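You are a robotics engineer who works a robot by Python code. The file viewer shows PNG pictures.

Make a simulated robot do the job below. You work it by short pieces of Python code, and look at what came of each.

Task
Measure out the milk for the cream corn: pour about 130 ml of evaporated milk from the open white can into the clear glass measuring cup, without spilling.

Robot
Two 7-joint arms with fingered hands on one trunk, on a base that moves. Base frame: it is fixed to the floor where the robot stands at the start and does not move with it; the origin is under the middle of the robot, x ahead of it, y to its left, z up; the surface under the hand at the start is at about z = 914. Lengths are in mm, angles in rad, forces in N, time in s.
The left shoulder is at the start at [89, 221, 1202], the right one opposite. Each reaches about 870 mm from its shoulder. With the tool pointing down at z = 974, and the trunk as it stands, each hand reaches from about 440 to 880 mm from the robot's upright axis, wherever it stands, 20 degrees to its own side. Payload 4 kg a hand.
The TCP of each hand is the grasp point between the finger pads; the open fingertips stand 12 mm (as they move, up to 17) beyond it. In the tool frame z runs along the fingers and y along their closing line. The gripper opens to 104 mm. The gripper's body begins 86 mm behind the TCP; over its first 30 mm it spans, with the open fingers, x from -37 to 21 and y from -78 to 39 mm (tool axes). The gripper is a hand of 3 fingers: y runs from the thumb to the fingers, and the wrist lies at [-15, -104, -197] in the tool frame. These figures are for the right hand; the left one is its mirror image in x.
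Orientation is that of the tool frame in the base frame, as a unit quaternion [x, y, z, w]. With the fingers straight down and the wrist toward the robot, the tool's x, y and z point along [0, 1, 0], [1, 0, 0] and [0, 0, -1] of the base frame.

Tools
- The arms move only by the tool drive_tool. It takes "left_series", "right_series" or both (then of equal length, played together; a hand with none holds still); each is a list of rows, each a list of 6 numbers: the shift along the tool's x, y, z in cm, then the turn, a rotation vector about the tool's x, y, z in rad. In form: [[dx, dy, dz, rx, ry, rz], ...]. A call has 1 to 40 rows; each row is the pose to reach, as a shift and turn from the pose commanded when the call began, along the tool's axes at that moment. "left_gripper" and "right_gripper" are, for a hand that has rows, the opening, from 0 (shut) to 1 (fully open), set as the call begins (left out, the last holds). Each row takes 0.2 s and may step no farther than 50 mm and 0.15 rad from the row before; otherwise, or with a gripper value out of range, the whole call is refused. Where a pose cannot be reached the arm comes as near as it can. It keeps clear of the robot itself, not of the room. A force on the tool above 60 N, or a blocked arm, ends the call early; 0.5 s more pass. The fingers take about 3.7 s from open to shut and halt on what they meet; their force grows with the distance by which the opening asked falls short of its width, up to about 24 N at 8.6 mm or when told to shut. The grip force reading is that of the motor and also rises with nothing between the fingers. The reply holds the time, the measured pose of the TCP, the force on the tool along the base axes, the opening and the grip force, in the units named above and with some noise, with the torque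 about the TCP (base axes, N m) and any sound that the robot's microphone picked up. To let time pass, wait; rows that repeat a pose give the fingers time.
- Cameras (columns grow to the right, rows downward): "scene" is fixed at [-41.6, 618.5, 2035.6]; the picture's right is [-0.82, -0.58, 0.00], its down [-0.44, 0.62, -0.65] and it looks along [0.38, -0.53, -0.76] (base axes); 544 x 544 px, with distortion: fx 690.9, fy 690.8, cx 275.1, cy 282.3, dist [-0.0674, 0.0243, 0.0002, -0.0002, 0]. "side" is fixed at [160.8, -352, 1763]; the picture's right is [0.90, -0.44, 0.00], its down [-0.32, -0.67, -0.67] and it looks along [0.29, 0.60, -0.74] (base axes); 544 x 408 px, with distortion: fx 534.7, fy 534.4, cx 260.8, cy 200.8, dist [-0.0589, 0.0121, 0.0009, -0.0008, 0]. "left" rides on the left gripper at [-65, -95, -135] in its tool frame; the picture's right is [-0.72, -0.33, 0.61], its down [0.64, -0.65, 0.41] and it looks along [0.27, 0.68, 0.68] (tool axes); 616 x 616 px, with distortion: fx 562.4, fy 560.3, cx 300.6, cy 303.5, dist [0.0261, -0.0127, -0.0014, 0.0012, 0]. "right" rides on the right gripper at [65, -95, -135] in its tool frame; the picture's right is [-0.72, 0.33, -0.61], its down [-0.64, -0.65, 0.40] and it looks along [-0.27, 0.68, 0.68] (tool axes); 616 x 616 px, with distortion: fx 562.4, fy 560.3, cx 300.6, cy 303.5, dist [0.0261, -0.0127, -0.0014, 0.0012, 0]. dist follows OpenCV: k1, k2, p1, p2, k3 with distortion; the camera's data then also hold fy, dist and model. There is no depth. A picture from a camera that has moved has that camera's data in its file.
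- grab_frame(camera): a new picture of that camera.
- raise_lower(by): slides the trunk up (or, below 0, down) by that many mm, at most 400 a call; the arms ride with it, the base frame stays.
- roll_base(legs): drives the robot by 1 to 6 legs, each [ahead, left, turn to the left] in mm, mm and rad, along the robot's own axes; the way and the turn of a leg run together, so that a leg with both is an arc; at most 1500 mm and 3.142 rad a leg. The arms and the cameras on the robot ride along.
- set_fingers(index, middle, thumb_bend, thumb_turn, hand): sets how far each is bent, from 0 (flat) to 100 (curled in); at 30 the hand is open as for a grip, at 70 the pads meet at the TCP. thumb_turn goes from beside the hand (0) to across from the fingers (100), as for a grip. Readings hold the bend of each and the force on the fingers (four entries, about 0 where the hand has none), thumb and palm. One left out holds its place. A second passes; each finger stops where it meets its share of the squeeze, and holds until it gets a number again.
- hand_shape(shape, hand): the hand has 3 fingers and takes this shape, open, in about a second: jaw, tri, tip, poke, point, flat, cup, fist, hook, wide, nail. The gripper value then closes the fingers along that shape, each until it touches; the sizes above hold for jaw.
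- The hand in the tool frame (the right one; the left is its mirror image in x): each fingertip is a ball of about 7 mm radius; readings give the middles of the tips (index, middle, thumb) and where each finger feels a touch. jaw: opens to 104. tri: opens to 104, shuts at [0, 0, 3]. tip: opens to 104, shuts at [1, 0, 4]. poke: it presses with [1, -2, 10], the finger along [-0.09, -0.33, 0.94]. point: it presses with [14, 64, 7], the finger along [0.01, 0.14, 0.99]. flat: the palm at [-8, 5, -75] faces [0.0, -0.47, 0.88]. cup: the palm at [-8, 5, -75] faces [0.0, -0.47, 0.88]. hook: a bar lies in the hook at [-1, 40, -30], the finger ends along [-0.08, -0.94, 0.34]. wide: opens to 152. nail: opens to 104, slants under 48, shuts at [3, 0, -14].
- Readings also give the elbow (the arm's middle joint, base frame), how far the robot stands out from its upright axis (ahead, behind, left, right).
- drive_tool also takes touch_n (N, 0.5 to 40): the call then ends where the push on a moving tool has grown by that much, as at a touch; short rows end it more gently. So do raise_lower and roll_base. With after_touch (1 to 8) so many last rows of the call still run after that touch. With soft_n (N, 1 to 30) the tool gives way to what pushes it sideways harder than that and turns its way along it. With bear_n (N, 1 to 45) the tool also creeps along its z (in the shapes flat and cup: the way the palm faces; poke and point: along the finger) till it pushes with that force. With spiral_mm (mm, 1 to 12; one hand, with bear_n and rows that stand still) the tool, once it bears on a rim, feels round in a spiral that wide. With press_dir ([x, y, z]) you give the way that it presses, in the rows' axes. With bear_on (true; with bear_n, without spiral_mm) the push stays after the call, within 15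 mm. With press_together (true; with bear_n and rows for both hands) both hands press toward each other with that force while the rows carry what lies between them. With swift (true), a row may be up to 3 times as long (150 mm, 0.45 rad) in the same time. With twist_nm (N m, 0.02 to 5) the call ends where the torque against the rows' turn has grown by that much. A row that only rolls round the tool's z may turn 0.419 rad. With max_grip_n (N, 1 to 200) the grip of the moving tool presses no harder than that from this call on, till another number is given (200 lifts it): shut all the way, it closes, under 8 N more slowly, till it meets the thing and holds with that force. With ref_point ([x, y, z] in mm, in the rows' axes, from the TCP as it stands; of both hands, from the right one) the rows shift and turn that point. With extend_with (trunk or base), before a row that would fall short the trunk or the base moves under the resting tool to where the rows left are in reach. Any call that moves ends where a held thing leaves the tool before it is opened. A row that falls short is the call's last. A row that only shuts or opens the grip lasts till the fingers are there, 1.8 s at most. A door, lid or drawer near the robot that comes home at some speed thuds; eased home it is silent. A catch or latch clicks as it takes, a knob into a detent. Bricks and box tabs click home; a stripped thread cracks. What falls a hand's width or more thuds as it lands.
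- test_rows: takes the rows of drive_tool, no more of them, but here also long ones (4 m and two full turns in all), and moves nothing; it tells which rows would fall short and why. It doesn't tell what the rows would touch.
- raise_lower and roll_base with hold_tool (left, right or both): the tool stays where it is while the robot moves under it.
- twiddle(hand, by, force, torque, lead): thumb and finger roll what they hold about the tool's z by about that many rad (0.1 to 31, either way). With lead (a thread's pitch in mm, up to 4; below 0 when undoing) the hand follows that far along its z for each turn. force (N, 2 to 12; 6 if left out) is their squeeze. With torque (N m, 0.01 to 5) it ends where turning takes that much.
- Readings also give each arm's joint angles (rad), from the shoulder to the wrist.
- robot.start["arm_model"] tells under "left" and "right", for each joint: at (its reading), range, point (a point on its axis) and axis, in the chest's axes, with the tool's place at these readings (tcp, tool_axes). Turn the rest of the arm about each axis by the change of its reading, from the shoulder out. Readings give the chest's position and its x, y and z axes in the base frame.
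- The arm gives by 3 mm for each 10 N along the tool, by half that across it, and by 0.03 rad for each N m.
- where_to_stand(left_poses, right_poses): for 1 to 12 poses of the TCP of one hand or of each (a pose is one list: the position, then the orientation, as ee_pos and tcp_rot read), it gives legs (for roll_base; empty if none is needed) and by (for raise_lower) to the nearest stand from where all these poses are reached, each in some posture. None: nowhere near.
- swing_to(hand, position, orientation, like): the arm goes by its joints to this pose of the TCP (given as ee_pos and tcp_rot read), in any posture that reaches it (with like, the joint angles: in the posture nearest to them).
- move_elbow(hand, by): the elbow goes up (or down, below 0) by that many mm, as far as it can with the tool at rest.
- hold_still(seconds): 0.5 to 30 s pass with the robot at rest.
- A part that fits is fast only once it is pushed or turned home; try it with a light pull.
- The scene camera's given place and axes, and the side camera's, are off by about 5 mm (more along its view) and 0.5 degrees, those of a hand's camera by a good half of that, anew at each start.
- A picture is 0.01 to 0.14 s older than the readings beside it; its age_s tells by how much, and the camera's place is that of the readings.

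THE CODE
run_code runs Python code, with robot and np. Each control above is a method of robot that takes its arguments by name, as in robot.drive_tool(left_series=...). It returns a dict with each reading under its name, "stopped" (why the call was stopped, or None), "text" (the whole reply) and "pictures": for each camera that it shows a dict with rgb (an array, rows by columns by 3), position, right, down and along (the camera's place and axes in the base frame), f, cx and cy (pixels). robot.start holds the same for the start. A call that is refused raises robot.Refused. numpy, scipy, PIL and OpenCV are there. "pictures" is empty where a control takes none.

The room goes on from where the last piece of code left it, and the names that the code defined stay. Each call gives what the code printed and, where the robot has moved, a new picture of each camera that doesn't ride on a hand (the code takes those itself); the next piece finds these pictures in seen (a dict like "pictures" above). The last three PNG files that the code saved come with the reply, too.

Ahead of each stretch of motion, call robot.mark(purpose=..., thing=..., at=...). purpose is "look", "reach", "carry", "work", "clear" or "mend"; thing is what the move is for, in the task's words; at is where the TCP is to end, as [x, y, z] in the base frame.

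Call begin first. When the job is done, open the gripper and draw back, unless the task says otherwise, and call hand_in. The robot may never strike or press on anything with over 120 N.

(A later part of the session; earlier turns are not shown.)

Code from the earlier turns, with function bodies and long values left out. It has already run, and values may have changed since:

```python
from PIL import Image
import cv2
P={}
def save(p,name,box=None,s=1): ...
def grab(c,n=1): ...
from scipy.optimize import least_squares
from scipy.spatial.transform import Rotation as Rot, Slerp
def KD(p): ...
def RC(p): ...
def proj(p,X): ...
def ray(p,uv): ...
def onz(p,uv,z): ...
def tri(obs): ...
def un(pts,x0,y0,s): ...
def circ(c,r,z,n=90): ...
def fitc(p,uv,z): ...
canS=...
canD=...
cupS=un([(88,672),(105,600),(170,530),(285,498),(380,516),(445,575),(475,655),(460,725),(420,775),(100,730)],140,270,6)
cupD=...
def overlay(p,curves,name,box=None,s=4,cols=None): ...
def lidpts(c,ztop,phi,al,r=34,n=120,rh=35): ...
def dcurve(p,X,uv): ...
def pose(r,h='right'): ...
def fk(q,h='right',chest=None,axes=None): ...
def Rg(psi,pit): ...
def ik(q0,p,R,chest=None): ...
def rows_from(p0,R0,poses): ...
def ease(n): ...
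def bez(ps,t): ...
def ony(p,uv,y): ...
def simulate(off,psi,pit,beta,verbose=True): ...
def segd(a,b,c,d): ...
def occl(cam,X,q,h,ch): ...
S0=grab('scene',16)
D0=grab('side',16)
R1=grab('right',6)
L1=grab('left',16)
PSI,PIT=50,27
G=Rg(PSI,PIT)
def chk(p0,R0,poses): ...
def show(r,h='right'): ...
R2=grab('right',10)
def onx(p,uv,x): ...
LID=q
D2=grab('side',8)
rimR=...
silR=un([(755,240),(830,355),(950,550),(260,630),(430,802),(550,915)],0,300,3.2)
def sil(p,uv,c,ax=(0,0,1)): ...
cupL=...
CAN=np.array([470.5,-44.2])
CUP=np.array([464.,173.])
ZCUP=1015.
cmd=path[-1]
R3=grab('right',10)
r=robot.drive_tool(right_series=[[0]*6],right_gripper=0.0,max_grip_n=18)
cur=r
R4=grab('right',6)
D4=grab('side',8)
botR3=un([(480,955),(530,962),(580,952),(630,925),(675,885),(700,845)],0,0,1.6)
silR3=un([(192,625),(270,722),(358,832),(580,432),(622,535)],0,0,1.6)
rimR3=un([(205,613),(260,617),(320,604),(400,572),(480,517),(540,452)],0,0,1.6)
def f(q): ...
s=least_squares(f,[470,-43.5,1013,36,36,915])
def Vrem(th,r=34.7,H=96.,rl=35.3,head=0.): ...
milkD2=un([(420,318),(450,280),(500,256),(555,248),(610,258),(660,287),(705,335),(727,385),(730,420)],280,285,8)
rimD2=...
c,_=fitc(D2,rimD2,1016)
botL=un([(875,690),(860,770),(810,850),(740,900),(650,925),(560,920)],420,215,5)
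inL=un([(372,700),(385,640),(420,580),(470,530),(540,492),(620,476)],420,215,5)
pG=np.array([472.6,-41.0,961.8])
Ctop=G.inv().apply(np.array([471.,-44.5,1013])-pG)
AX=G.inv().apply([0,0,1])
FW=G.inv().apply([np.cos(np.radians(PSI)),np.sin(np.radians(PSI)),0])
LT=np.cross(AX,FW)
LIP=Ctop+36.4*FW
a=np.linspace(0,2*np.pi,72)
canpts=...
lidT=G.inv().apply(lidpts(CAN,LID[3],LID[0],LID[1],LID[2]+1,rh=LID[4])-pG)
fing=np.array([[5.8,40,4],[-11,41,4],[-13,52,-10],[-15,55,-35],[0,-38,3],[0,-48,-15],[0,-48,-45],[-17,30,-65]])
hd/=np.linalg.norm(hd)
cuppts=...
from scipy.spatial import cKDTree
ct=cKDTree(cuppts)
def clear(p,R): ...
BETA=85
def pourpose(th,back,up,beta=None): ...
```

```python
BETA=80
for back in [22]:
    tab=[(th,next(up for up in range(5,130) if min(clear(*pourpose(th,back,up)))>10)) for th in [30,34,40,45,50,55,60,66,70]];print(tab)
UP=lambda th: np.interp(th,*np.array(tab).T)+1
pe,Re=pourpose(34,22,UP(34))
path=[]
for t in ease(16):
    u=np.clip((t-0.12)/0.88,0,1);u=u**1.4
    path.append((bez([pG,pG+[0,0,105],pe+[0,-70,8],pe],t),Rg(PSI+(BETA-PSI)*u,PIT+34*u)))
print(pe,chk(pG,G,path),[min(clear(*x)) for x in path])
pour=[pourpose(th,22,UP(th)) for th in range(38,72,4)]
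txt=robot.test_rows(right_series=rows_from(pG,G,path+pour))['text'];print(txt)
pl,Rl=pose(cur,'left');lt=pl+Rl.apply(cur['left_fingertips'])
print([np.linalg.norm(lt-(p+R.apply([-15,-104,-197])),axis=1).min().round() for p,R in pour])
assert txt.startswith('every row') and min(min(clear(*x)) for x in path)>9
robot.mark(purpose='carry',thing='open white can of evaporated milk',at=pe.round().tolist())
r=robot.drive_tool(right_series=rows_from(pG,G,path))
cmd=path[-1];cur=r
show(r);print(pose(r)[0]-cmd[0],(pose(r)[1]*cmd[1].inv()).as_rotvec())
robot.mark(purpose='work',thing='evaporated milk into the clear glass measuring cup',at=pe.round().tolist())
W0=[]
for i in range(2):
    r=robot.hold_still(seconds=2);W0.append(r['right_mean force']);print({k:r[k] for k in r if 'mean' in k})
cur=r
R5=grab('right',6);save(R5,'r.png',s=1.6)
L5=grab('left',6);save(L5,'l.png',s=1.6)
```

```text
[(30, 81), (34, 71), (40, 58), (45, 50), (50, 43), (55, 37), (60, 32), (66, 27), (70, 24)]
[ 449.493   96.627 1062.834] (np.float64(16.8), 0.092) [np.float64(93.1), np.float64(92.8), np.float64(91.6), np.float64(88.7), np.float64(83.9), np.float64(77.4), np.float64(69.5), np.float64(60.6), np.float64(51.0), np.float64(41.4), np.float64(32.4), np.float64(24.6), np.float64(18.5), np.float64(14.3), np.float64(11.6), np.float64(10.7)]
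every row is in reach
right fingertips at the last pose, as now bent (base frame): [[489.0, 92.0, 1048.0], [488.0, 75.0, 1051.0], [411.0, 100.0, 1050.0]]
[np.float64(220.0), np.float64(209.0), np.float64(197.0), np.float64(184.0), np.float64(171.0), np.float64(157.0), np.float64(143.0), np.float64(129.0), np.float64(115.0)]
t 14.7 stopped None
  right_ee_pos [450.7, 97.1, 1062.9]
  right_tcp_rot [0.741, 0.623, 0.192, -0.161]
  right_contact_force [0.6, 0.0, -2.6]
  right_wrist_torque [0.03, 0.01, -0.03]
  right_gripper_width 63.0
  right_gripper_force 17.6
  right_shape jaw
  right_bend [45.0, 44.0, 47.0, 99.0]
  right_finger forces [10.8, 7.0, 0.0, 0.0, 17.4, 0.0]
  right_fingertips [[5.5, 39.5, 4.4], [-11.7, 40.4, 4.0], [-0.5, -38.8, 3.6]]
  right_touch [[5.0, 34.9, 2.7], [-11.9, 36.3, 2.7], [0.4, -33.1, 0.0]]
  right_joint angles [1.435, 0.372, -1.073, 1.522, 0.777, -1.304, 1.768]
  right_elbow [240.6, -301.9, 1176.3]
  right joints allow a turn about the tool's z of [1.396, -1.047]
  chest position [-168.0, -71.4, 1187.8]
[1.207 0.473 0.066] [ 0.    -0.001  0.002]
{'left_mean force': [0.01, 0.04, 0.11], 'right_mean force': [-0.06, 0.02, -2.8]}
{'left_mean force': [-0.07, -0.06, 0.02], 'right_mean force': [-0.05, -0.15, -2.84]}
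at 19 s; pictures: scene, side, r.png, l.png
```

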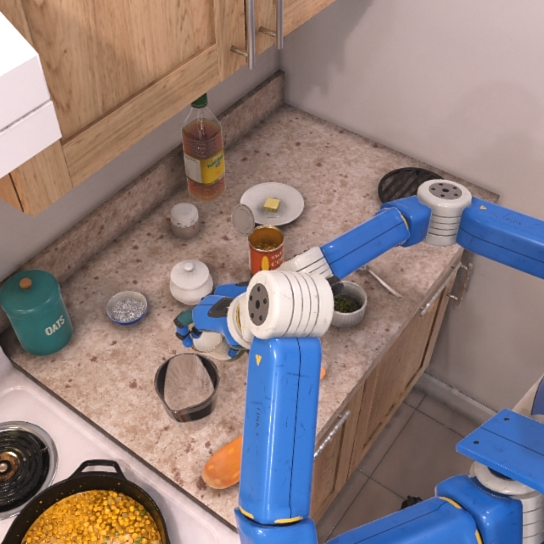

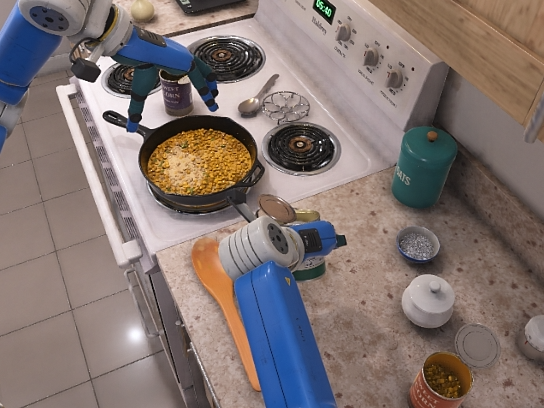

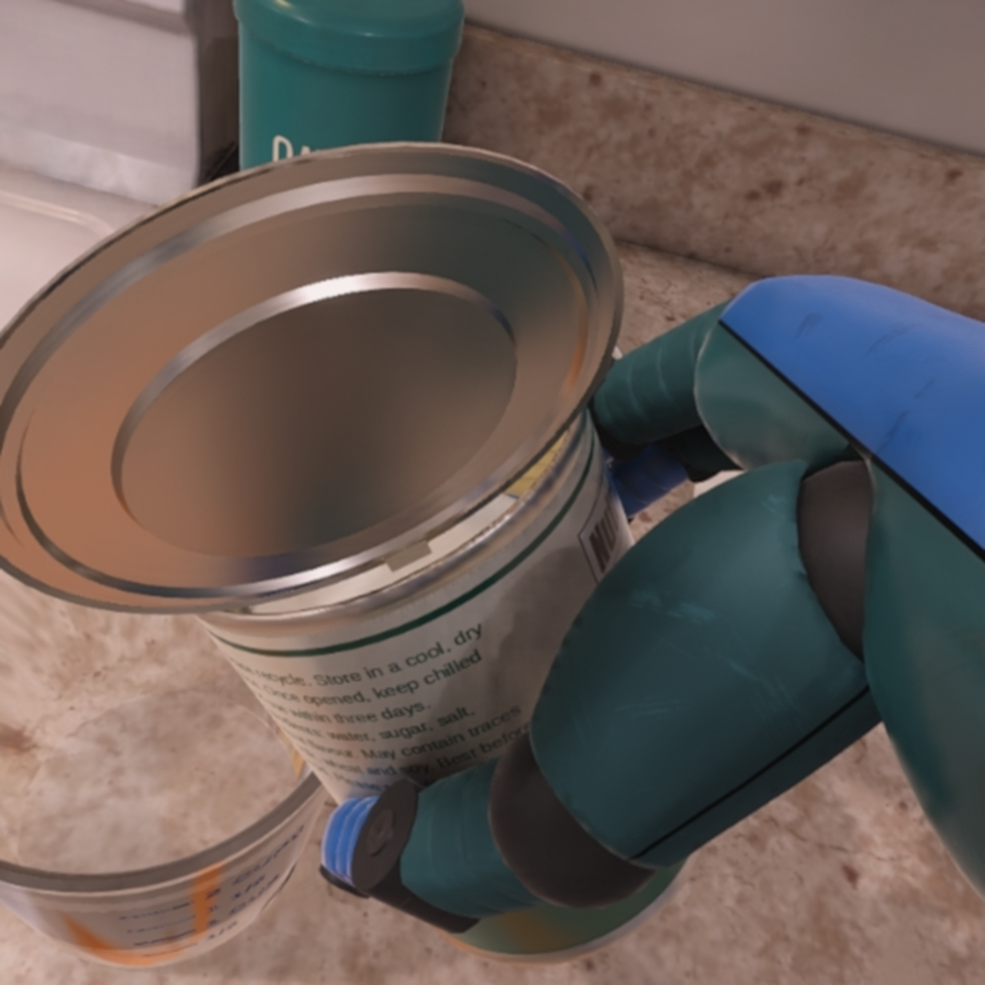

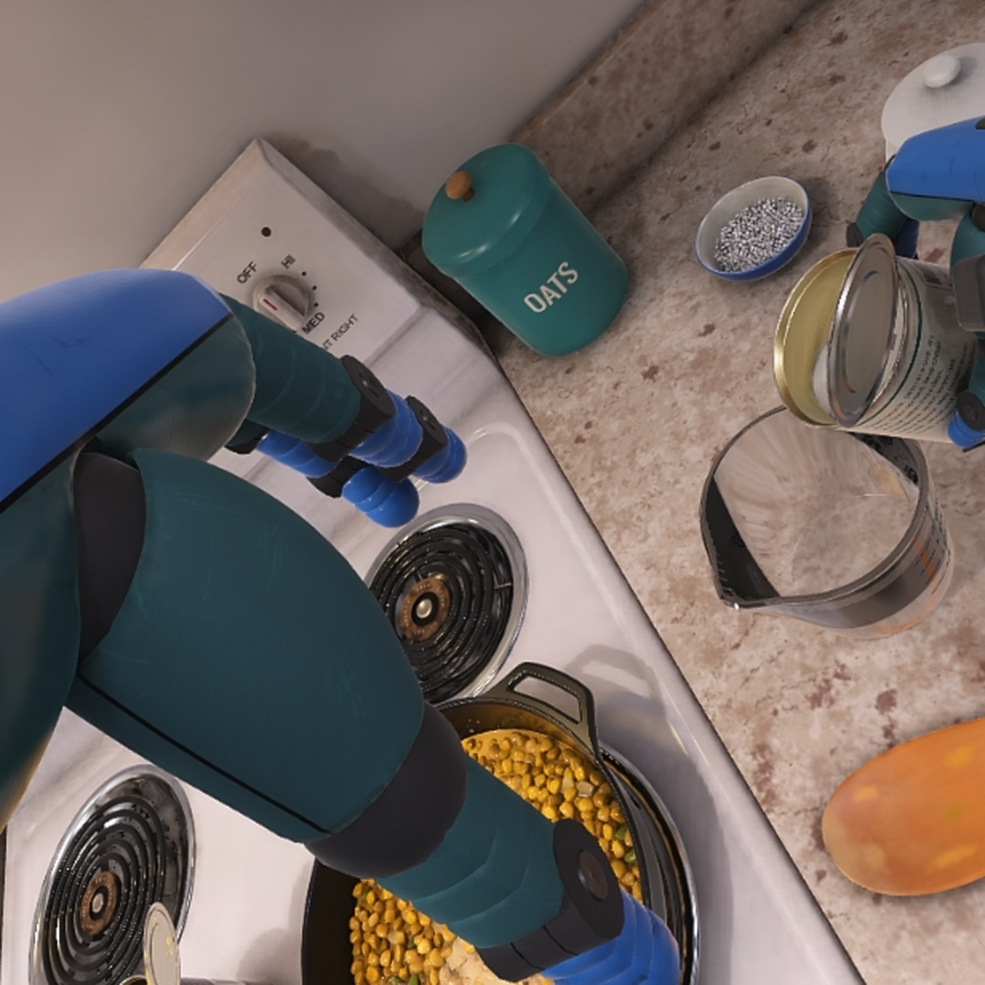

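```python
R5=grab('right',20);L5=grab('left',12);S5=grab('scene',12)
save(R5,'a.png',(40,470,220,616),6)
def gray(p): return cv2.cvtColor(p['rgb'],cv2.COLOR_RGB2GRAY)
def norm(p):
    g=gray(p).astype(np.float32);m=cv2.GaussianBlur(g,(0,0),5);return np.clip(128+300*(g-m)/(m+10),0,255).astype(np.uint8)
def oncyl(p,uv,c,r):
    d=ray(p,uv);o=p['position'][:2]-c;A=(d[:,:2]**2).sum(1);B=d[:,:2]@o;C=o@o-r*r
    t=(-B-np.sqrt(B*B-A*C))/A;return p['position']+d*t[:,None]
# reference can model in R3 (upright on the counter)
f=lambda q:np.r_[(sil(R3,silR3,q[:3])-35.6)/0.3,dcurve(R3,circ(q[:2],36.3,q[3],180),botR3),dcurve(R3,circ(q[:2],35.9,q[2],180),rimR3)*.5]
s3=least_squares(f,[470,-43.5,1013,915]);print(s3.x,s3.fun)
mask=np.zeros((616,616),np.uint8)
cv2.fillPoly(mask,[(np.array([(262,672),(360,655),(460,612),(478,690),(490,715),(400,750),(320,755)])/1.6).astype(np.int32),(np.array([(560,530),(590,485),(602,520),(582,560)])/1.6).astype(np.int32)],255)
f3=cv2.goodFeaturesToTrack(norm(R3),120,0.03,4,mask=mask);X3=oncyl(R3,f3[:,0],s3.x[:2],35.6)
CC=np.r_[s3.x[:2],963]
def canrel(p,init=(8,1)):
    f1,ok,err=cv2.calcOpticalFlowPyrLK(norm(R3),norm(p),f3,(f3+np.float32(init)).astype(np.float32),winSize=(17,17),maxLevel=1,flags=cv2.OPTFLOW_USE_INITIAL_FLOW)
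    ok=ok[:,0]>0
    g=lambda q:(proj(R3,Rot.from_rotvec(q[:3]).apply(X3[ok]-CC)+CC+q[3:])-f1[ok,0]).ravel()
    s=least_squares(g,np.zeros(6),loss='soft_l1',f_scale=0.3)
    ax=G.inv().apply(Rot.from_rotvec(s.x[:3]).apply([0,0,1]))
    return dict(fwd=round(np.degrees(ax@FW),2),left=round(np.degrees(ax@LT),2),spin=round(np.degrees(s.x[2]),2),shift=G.inv().apply(s.x[3:]),res=np.median(abs(s.fun)).round(2),n=ok.sum())
print(canrel(R4,(5,0)));print(canrel(R5))
p,R=pose(cur)
rimT=Ctop+36.3*(np.outer(np.cos(a),FW)+np.outer(np.sin(a),LT))
overlay(L5,[p+R.apply(rimT),circ(CUP,56.5,ZCUP),[p+R.apply(LIP)-[0,0,k] for k in range(0,170,10)]],'b.png',(416,130,616,410),3.6)
overlay(R5,[circ(CUP,56.5,ZCUP),circ(CUP,45,916)],'c.png',(0,380,236,616),4)
```

```text
[ 472.633  -42.155 1013.942  917.513] [-0.022 -0.023  0.036 -0.718  0.552  0.034  0.485  0.024  1.072  0.087  0.791  0.389  0.249  0.056  0.333  0.196  0.218]
{'fwd': np.float64(-0.03), 'left': np.float64(-0.07), 'spin': np.float64(0.21), 'shift': array([-0.819,  0.017, -1.057]), 'res': np.float64(0.03), 'n': np.int64(120)}
{'fwd': np.float64(-1.17), 'left': np.float64(-0.56), 'spin': np.float64(-0.09), 'shift': array([-1.184, -0.183, -0.721]), 'res': np.float64(0.06), 'n': np.int64(120)}
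at 19 s; pictures: a.png, b.png, c.png
```

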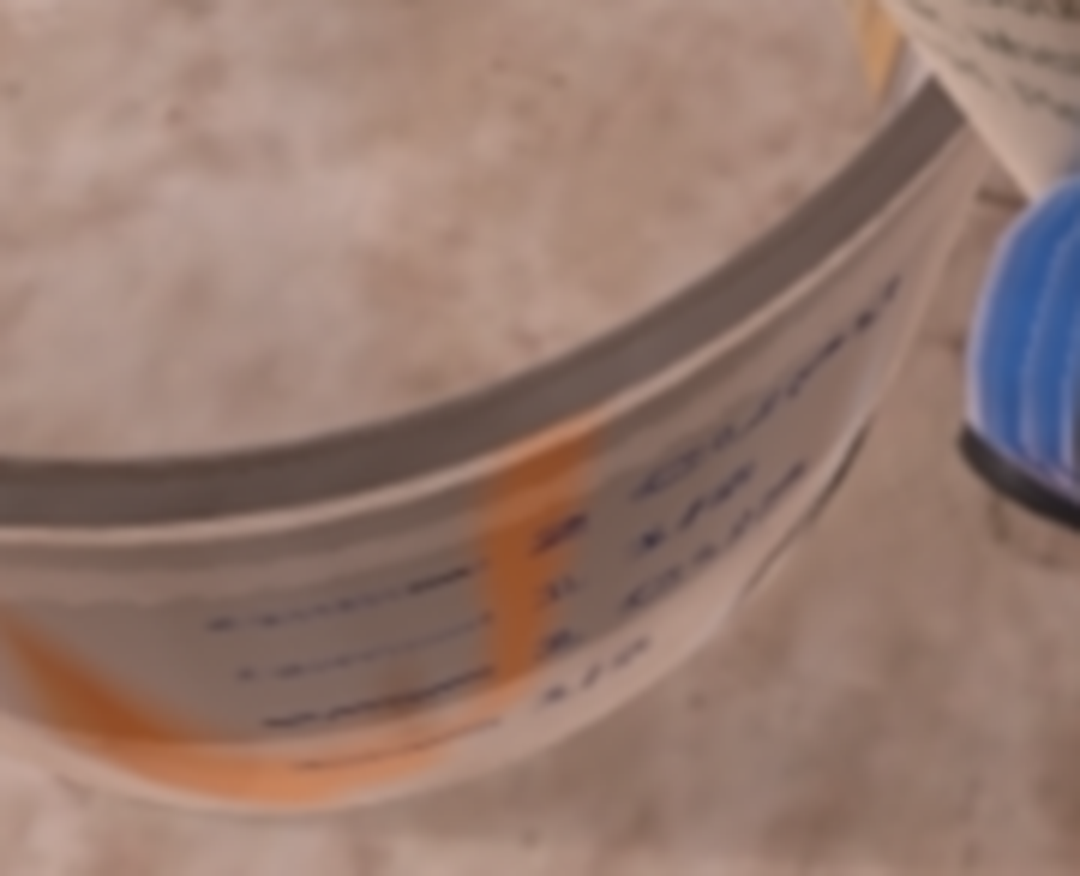

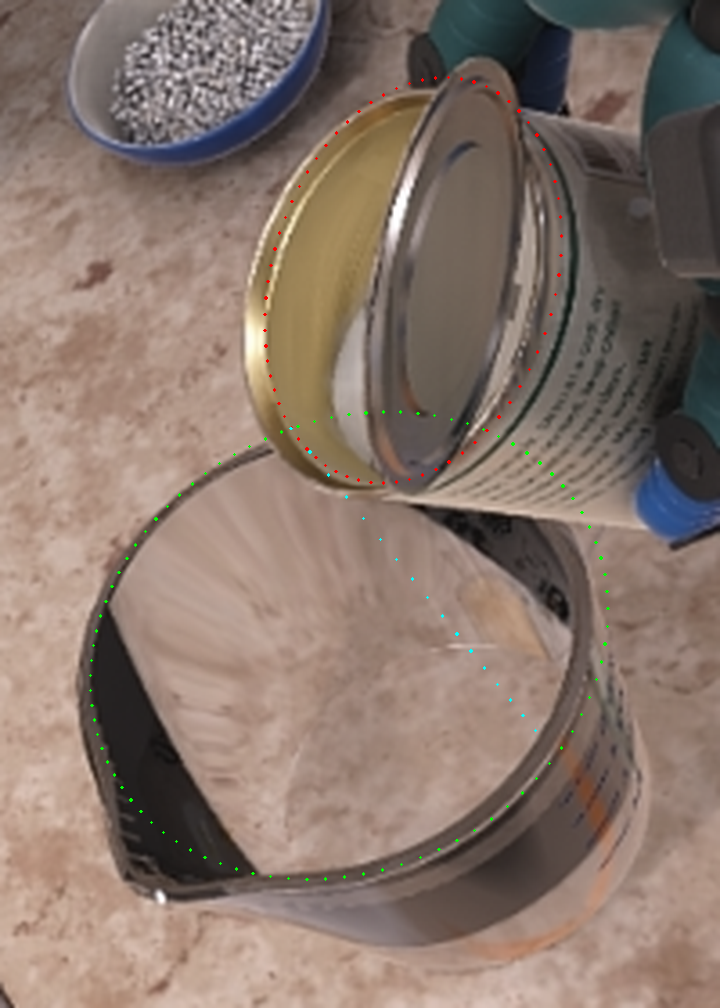

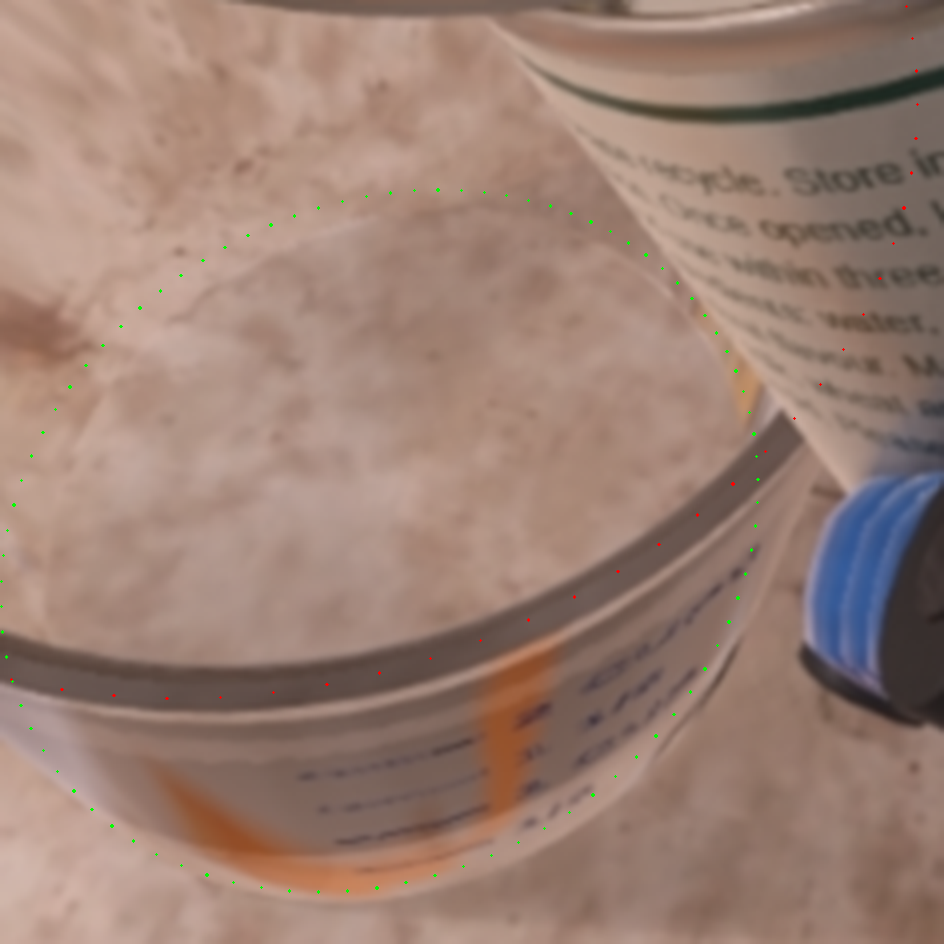

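```python
r=robot.hold_still(seconds=3);W0.append(r['right_mean force']);print(W0)
def pourpath(ths): return [pourpose(th,22,UP(th-1)) for th in ths]
ths=[35,37.5,40.5,43,45,46.5,47.7]+list(np.linspace(48.7,61.5,17))+[61.9,62]
path=pourpath(ths)
print(chk(*cmd,path),min(min(clear(*x)) for x in path))
robot.mark(purpose='work',thing='evaporated milk into the clear glass measuring cup',at=path[-1][0].round().tolist())
r=robot.drive_tool(right_series=rows_from(*cmd,path))
cmd=path[-1];cur=r
L6=grab('left');R6=grab('right')
show(r)
W1=[]
for i in range(3):
    r=robot.hold_still(seconds=2);W1.append(r['right_mean force'])
cur=r;print(W1)
L7=grab('left');R7=grab('right')
im=Image.new('RGB',(1400,1050));
for i,p in enumerate([L6,L7]): im.paste(Image.fromarray(p['rgb']).crop((416,130,616,430)).resize((700,1050),Image.LANCZOS),(700*i,0))
im.save('l.png');save(R6,'r6.png',s=1.4);save(R7,'r.png',s=1.4)
print(canrel(R7),(pose(r)[1]*cmd[1].inv()).as_rotvec())
```

```text
[[-0.06, 0.02, -2.8], [-0.05, -0.15, -2.84], [0.07, 0.06, -2.69]]
(np.float64(3.6), 0.052) 11.8
t 27.0 stopped None
  right_ee_pos [449.0, 92.4, 1051.4]
  right_tcp_rot [0.765, 0.644, 0.008, -0.005]
  right_contact_force [0.0, -0.1, -2.2]
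  right_wrist_torque [0.0, -0.01, 0.0]
  right_gripper_width 63.0
  right_gripper_force 17.9
  right_shape jaw
  right_bend [45.0, 44.0, 47.0, 99.0]
  right_finger forces [10.9, 6.8, 0.1, 0.0, 17.2, 0.0]
  right_fingertips [[5.5, 39.5, 4.4], [-11.7, 40.4, 4.0], [1.3, -39.2, 2.7]]
  right_touch [[4.3, 34.5, 2.2], [-12.7, 37.3, 2.4], [-0.2, -33.9, -0.5]]
  right_joint angles [1.651, 0.155, -1.185, 1.155, 0.925, -1.573, 1.468]
  right_elbow [230.7, -213.1, 1221.1]
  right joints allow a turn about the tool's z of [0.524, -1.92]
  chest position [-168.9, -71.6, 1188.5]
[[0.03, 0.19, -2.3], [-0.02, -0.16, -2.07], [0.04, -0.02, -2.34]]
{'fwd': np.float64(-0.81), 'left': np.float64(-0.88), 'spin': np.float64(-0.29), 'shift': array([-0.755, -0.284, -0.852]), 'res': np.float64(0.04), 'n': np.int64(120)} [ 0.002 -0.002  0.003]
at 33 s; pictures: scene, side, l.png, r6.png, r.png
```

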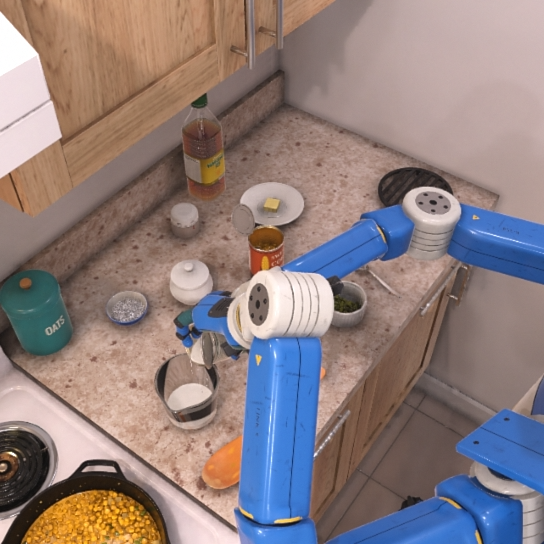

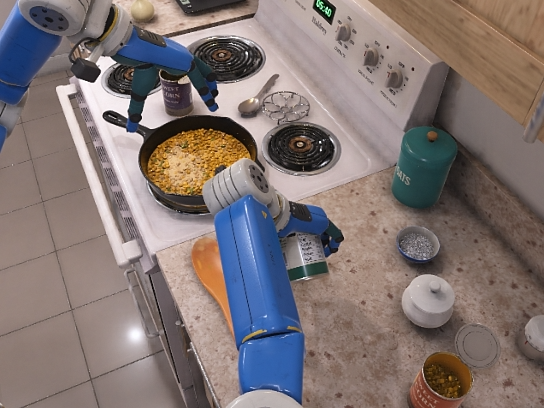

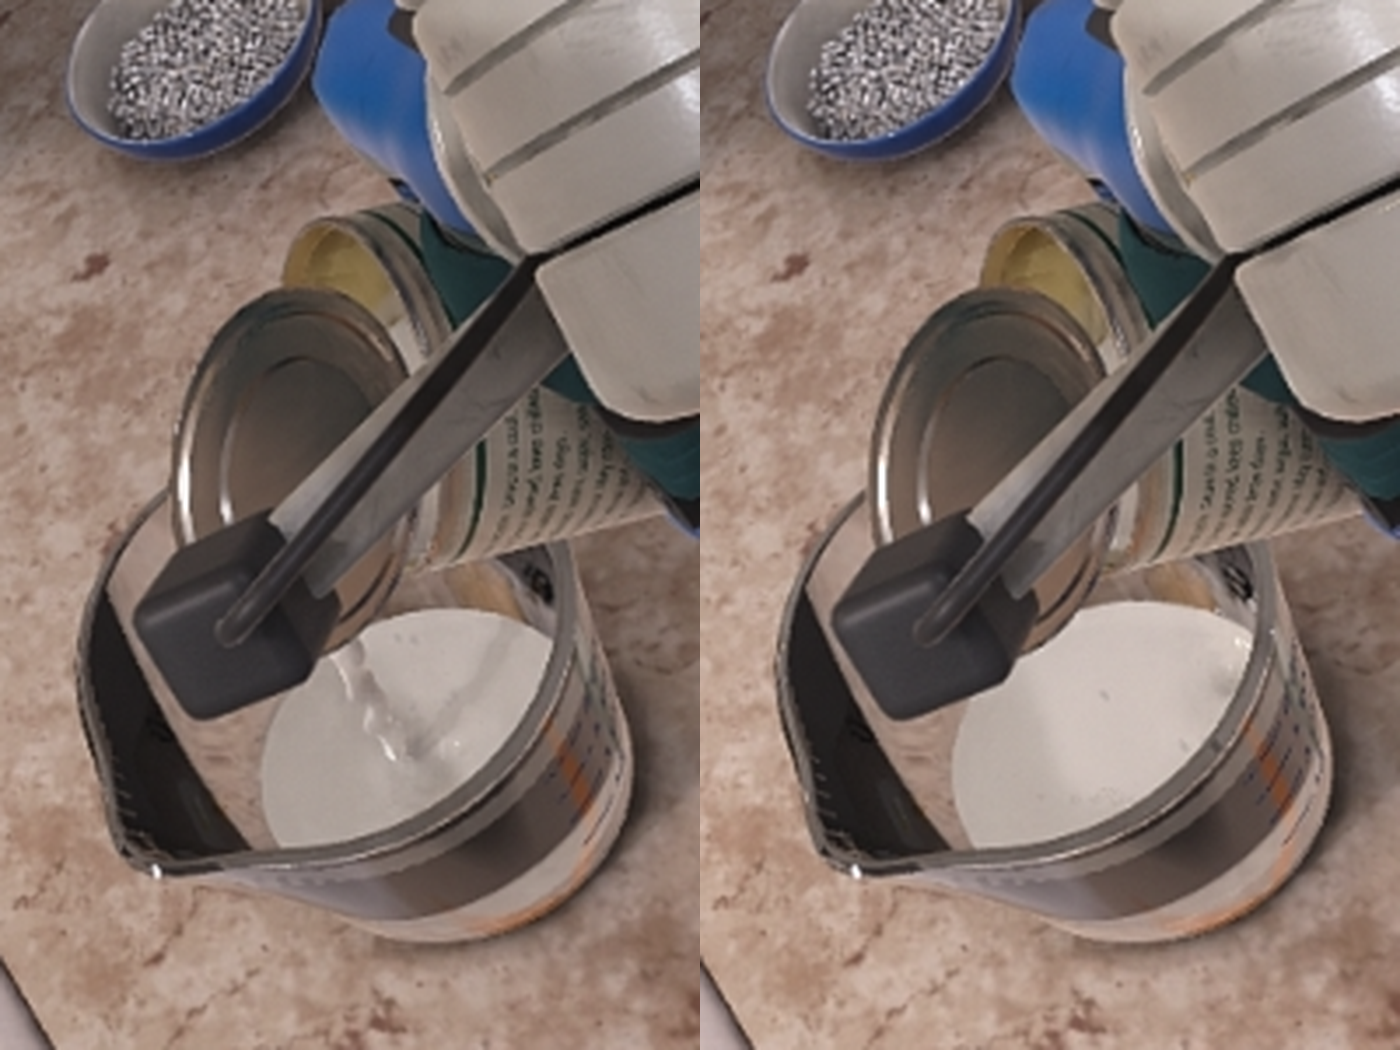

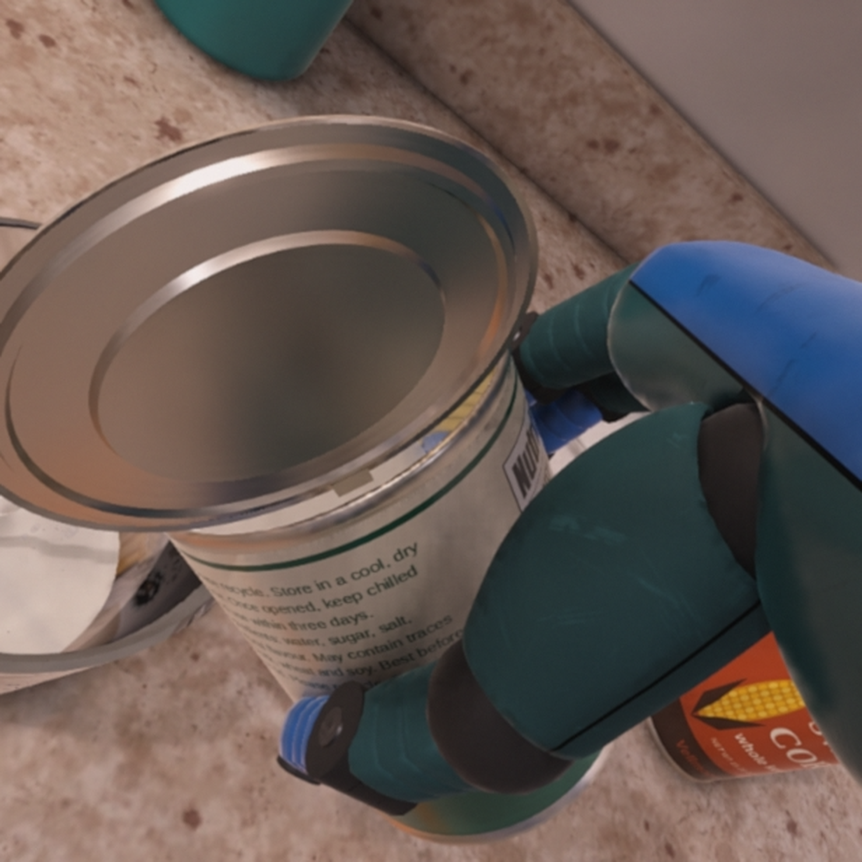

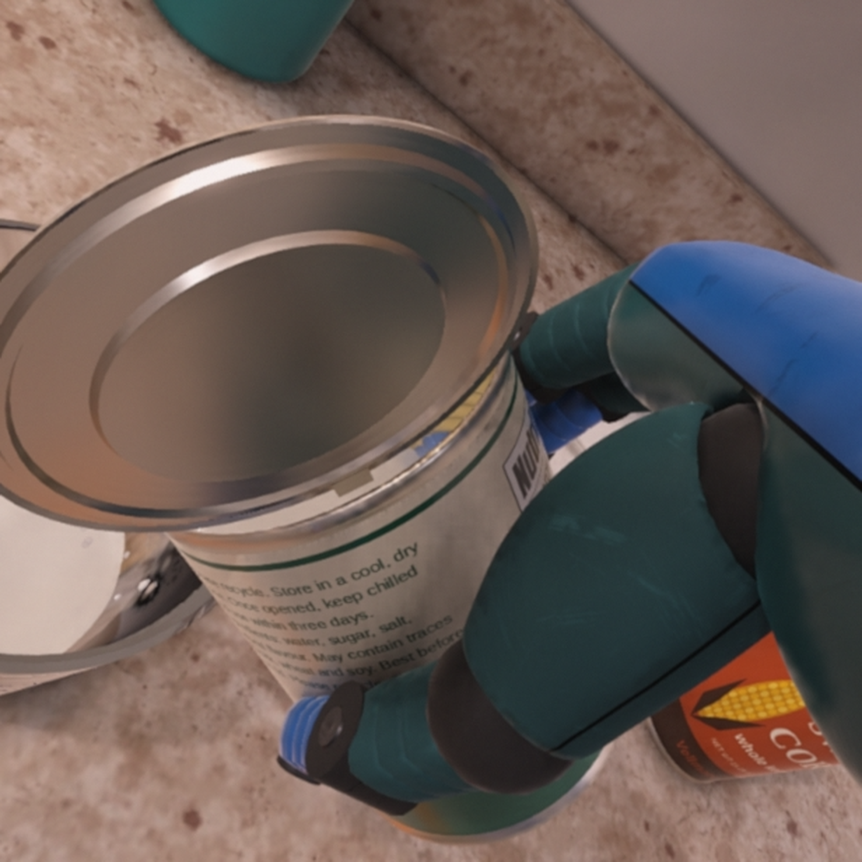

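```python
L8=grab('left',12);R8=grab('right',12);S8=grab('scene',12);D8=grab('side',6)
save(L8,'a.png',(420,215,616,415),5)
save(S8,'b.png',(140,330,250,440),9)
save(R8,'c.png',(0,340,180,520),5.5)
print(L8['position'],L1['position'],L5['position'])
```

```text
[ 211.7  170.  1424.2] [ 213.   167.5 1424.5] [ 211.9  170.  1424.1]
at 35 s; pictures: a.png, b.png, c.png
```

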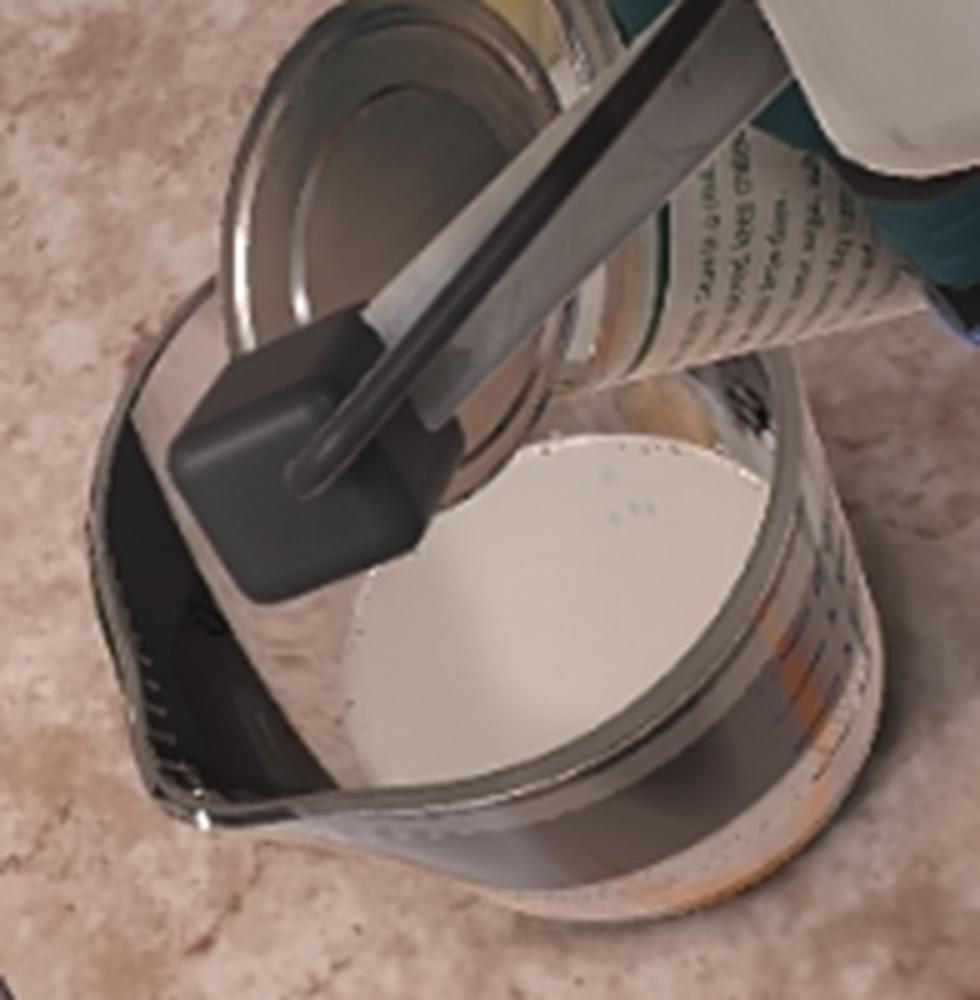

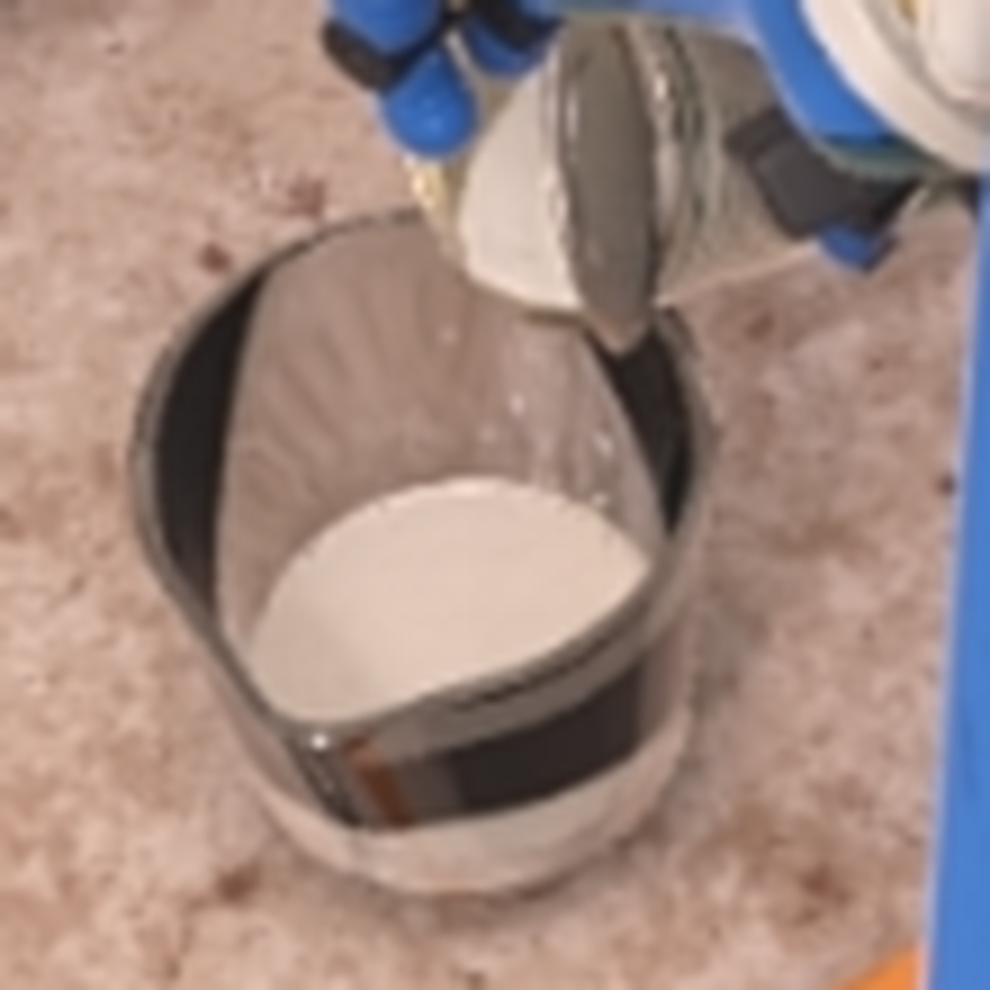

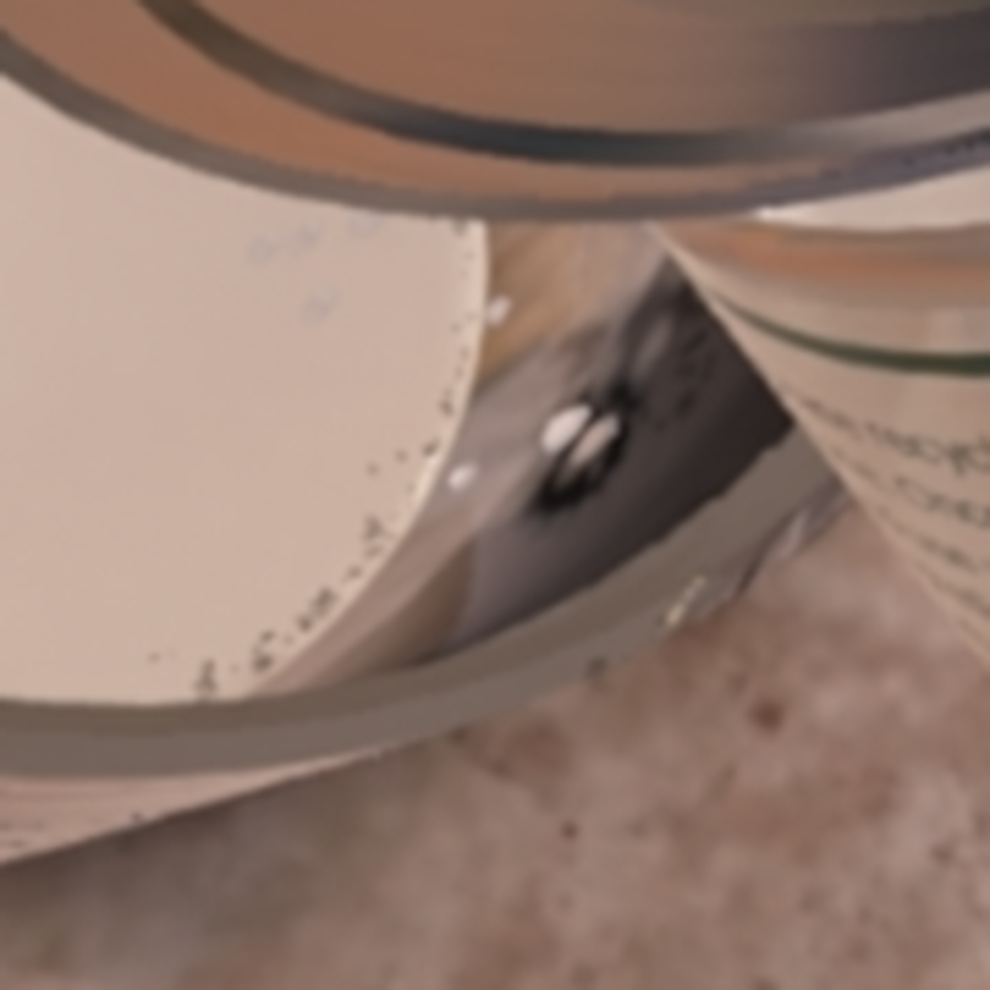

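```python
def ortho(p,z,x0=280,x1=760,y0=-140,y1=290,res=1.0):
    xs=np.arange(x0,x1,res);ys=np.arange(y0,y1,res);X,Y=np.meshgrid(xs,ys)
    Pw=np.c_[X.ravel(),Y.ravel(),np.full(X.size,z)]
    Xc=(Pw-p['position'])@RC(p).T;n=Xc[:,:2]/Xc[:,2:];r2=(n**2).sum(1);k1,k2,p1,p2,_=p['dist']
    f_=1+k1*r2+k2*r2*r2
    u=p['f']*(n[:,0]*f_+2*p1*n[:,0]*n[:,1]+p2*(r2+2*n[:,0]**2))+p['cx'];v=p['fy']*(n[:,1]*f_+p1*(r2+2*n[:,1]**2)+2*p2*n[:,0]*n[:,1])+p['cy']
    bad=(Xc[:,2]<10)|(r2>0.8);u[bad]=-50
    g=cv2.remap(gray(p).astype(np.float32),u.reshape(X.shape).astype(np.float32),v.reshape(X.shape).astype(np.float32),cv2.INTER_CUBIC)
    g=cv2.GaussianBlur(g,(0,0),1.0);m=cv2.GaussianBlur(g,(0,0),7)
    H,W=p['rgb'].shape[:2]
    return (g-m)/(m+10),((u>1)&(u<W-2)&(v>1)&(v<H-2)).reshape(X.shape)
def match(pa,pb,z=915.5,w=15,sr=11):
    A,ma=ortho(pa,z);B,mb=ortho(pb,z);out=[]
    for i in range(w+sr,A.shape[0]-w-sr,16):
        for j in range(w+sr,A.shape[1]-w-sr,16):
            if not(ma[i-w:i+w+1,j-w:j+w+1].all() and mb[i-w-4:i+w+5,j-w-4:j+w+5].all()):continue
            T=A[i-w:i+w+1,j-w:j+w+1]
            if T.std()>0.075 or T.std()<0.015: continue
            c=cv2.matchTemplate(B[i-w-sr:i+w+sr+1,j-w-sr:j+w+sr+1],T,cv2.TM_CCOEFF_NORMED)
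            a_,b_=np.unravel_index(c.argmax(),c.shape)
            if c.max()<0.85 or min(a_,b_)==0 or max(a_,b_)==2*sr: continue
            c2=c.copy();c2[max(a_-3,0):a_+4,max(b_-3,0):b_+4]=-1
            if c2.max()>c.max()-0.2: continue
            dy=a_-sr+.5*(c[a_-1,b_]-c[a_+1,b_])/(c[a_-1,b_]-2*c[a_,b_]+c[a_+1,b_]);dx=b_-sr+.5*(c[a_,b_-1]-c[a_,b_+1])/(c[a_,b_-1]-2*c[a_,b_]+c[a_,b_+1])
            out.append((proj(pa,[280+j,-140+i,z])[0],proj(pb,[280+j+dx,-140+i+dy,z])[0]))
    return np.array(out)
V=dict(S=S0,D=D0,L1=L1,L8=L8,R5=R5,R8=R8,R2=R2,R1=R1,L0=P['left'])
names=list(V);M={}
for i,a_ in enumerate(names):
    for b_ in names[i+1:]:
        if a_ in('S','D','L1'):
            m=match(V[a_],V[b_])
            if len(m)>=3:M[a_,b_]=m
print({k:len(v) for k,v in M.items()})
def adj(p,q):
    o=dict(p);U,_,Vt=np.linalg.svd(RC(p));Rm=Rot.from_rotvec(q[3:]).apply(U@Vt);o['right'],o['down'],o['along']=Rm;o['position']=p['position']+q[:3];return o
def fba(x):
    W={n:adj(V[n],x[6*i:6*i+6]) for i,n in enumerate(names)};z=x[-1];res=[]
    for (a_,b_),m in M.items(): res.append(((onz(W[a_],m[:,0],z)-onz(W[b_],m[:,1],z))[:,:2]/0.25).ravel())
    for i,n in enumerate(names):
        sp,sr=(4,0.007) if n in'SD' else (2.5,0.004)
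        res.append(x[6*i:6*i+3]/sp);res.append(x[6*i+3:6*i+6]/sr)
    res.append([(z-914)/2]);return np.concatenate(res)
sb=least_squares(fba,np.r_[np.zeros(6*len(names)),915],loss='soft_l1',x_scale=np.r_[[1,1,1,.002,.002,.002]*len(names),1])
W={n:adj(V[n],sb.x[6*i:6*i+6]) for i,n in enumerate(names)};ZT=sb.x[-1]
print(ZT,np.median(abs(sb.fun))*.25)
for i,n in enumerate(names):print(n,sb.x[6*i:6*i+3],np.degrees(sb.x[6*i+3:6*i+6]))
for z in [1008,1010,1012,1014,1016]:
    print(z,'cup',fitc(W['S'],cupS,z)[0],fitc(W['D'],cupD,z)[0],fitc(W['L1'],cupL,z)[0],'can',fitc(W['S'],canS,z)[0],fitc(W['D'],canD,z)[0],fitc(W['R2'],rimR,z)[0])
```

```text
{('S', 'D'): 128, ('S', 'L1'): 42, ('S', 'L8'): 15, ('S', 'R2'): 4, ('S', 'L0'): 4, ('D', 'L1'): 93, ('D', 'L8'): 55, ('D', 'R8'): 10, ('D', 'R2'): 5, ('D', 'L0'): 35, ('L1', 'L8'): 72, ('L1', 'R5'): 3, ('L1', 'R8'): 7, ('L1', 'L0'): 35}
912.648945475166 0.06034821966795789
S [ 3.284 -0.6   -2.74 ] [-0.008  0.159  0.269]
D [-0.866  2.304 -0.287] [-0.052 -0.22  -0.305]
L1 [-1.185 -0.581 -1.182] [-0.466 -0.083  0.08 ]
L8 [ 0.004 -1.382 -0.777] [-0.461 -0.073  0.194]
R5 [1.217 0.684 2.229] [ 0.056 -0.106 -0.029]
R8 [0.166 3.427 1.852] [ 0.233 -0.158 -0.163]
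R2 [-0.537  0.08   0.765] [ 0.289 -0.029 -0.156]
R1 [ 0.  0. -0.] [ 0.  0. -0.]
L0 [-0.332 -1.94   0.699] [-0.403  0.017  0.126]
1008 cup [468.1 171.4  56.9] [467.4 175.3  56.8] [468.4 172.7  57.6] can [476.  -43.3  37.5] [475.5 -40.7  37. ] [481.4 -40.5  38.7]
1010 cup [467.1 172.2  56.8] [466.6 173.9  56.6] [467.1 172.7  57.3] can [475.  -42.   37.4] [474.6 -41.5  36.9] [478.3 -41.5  38.1]
1012 cup [466.1 173.1  56.7] [465.8 172.5  56.5] [465.9 172.6  57.1] can [474.  -40.7  37.4] [473.8 -42.3  36.8] [475.3 -42.4  37.5]
1014 cup [465.1 174.   56.6] [465.  171.2  56.3] [464.6 172.6  56.8] can [473.  -39.4  37.3] [472.9 -43.2  36.7] [472.3 -43.4  36.8]
1016 cup [464.1 174.9  56.4] [464.2 169.8  56.2] [463.4 172.6  56.5] can [472.  -38.1  37.2] [472.1 -44.   36.6] [469.2 -44.3  36.2]
at 35 s; pictures: none, as the robot has not moved
```

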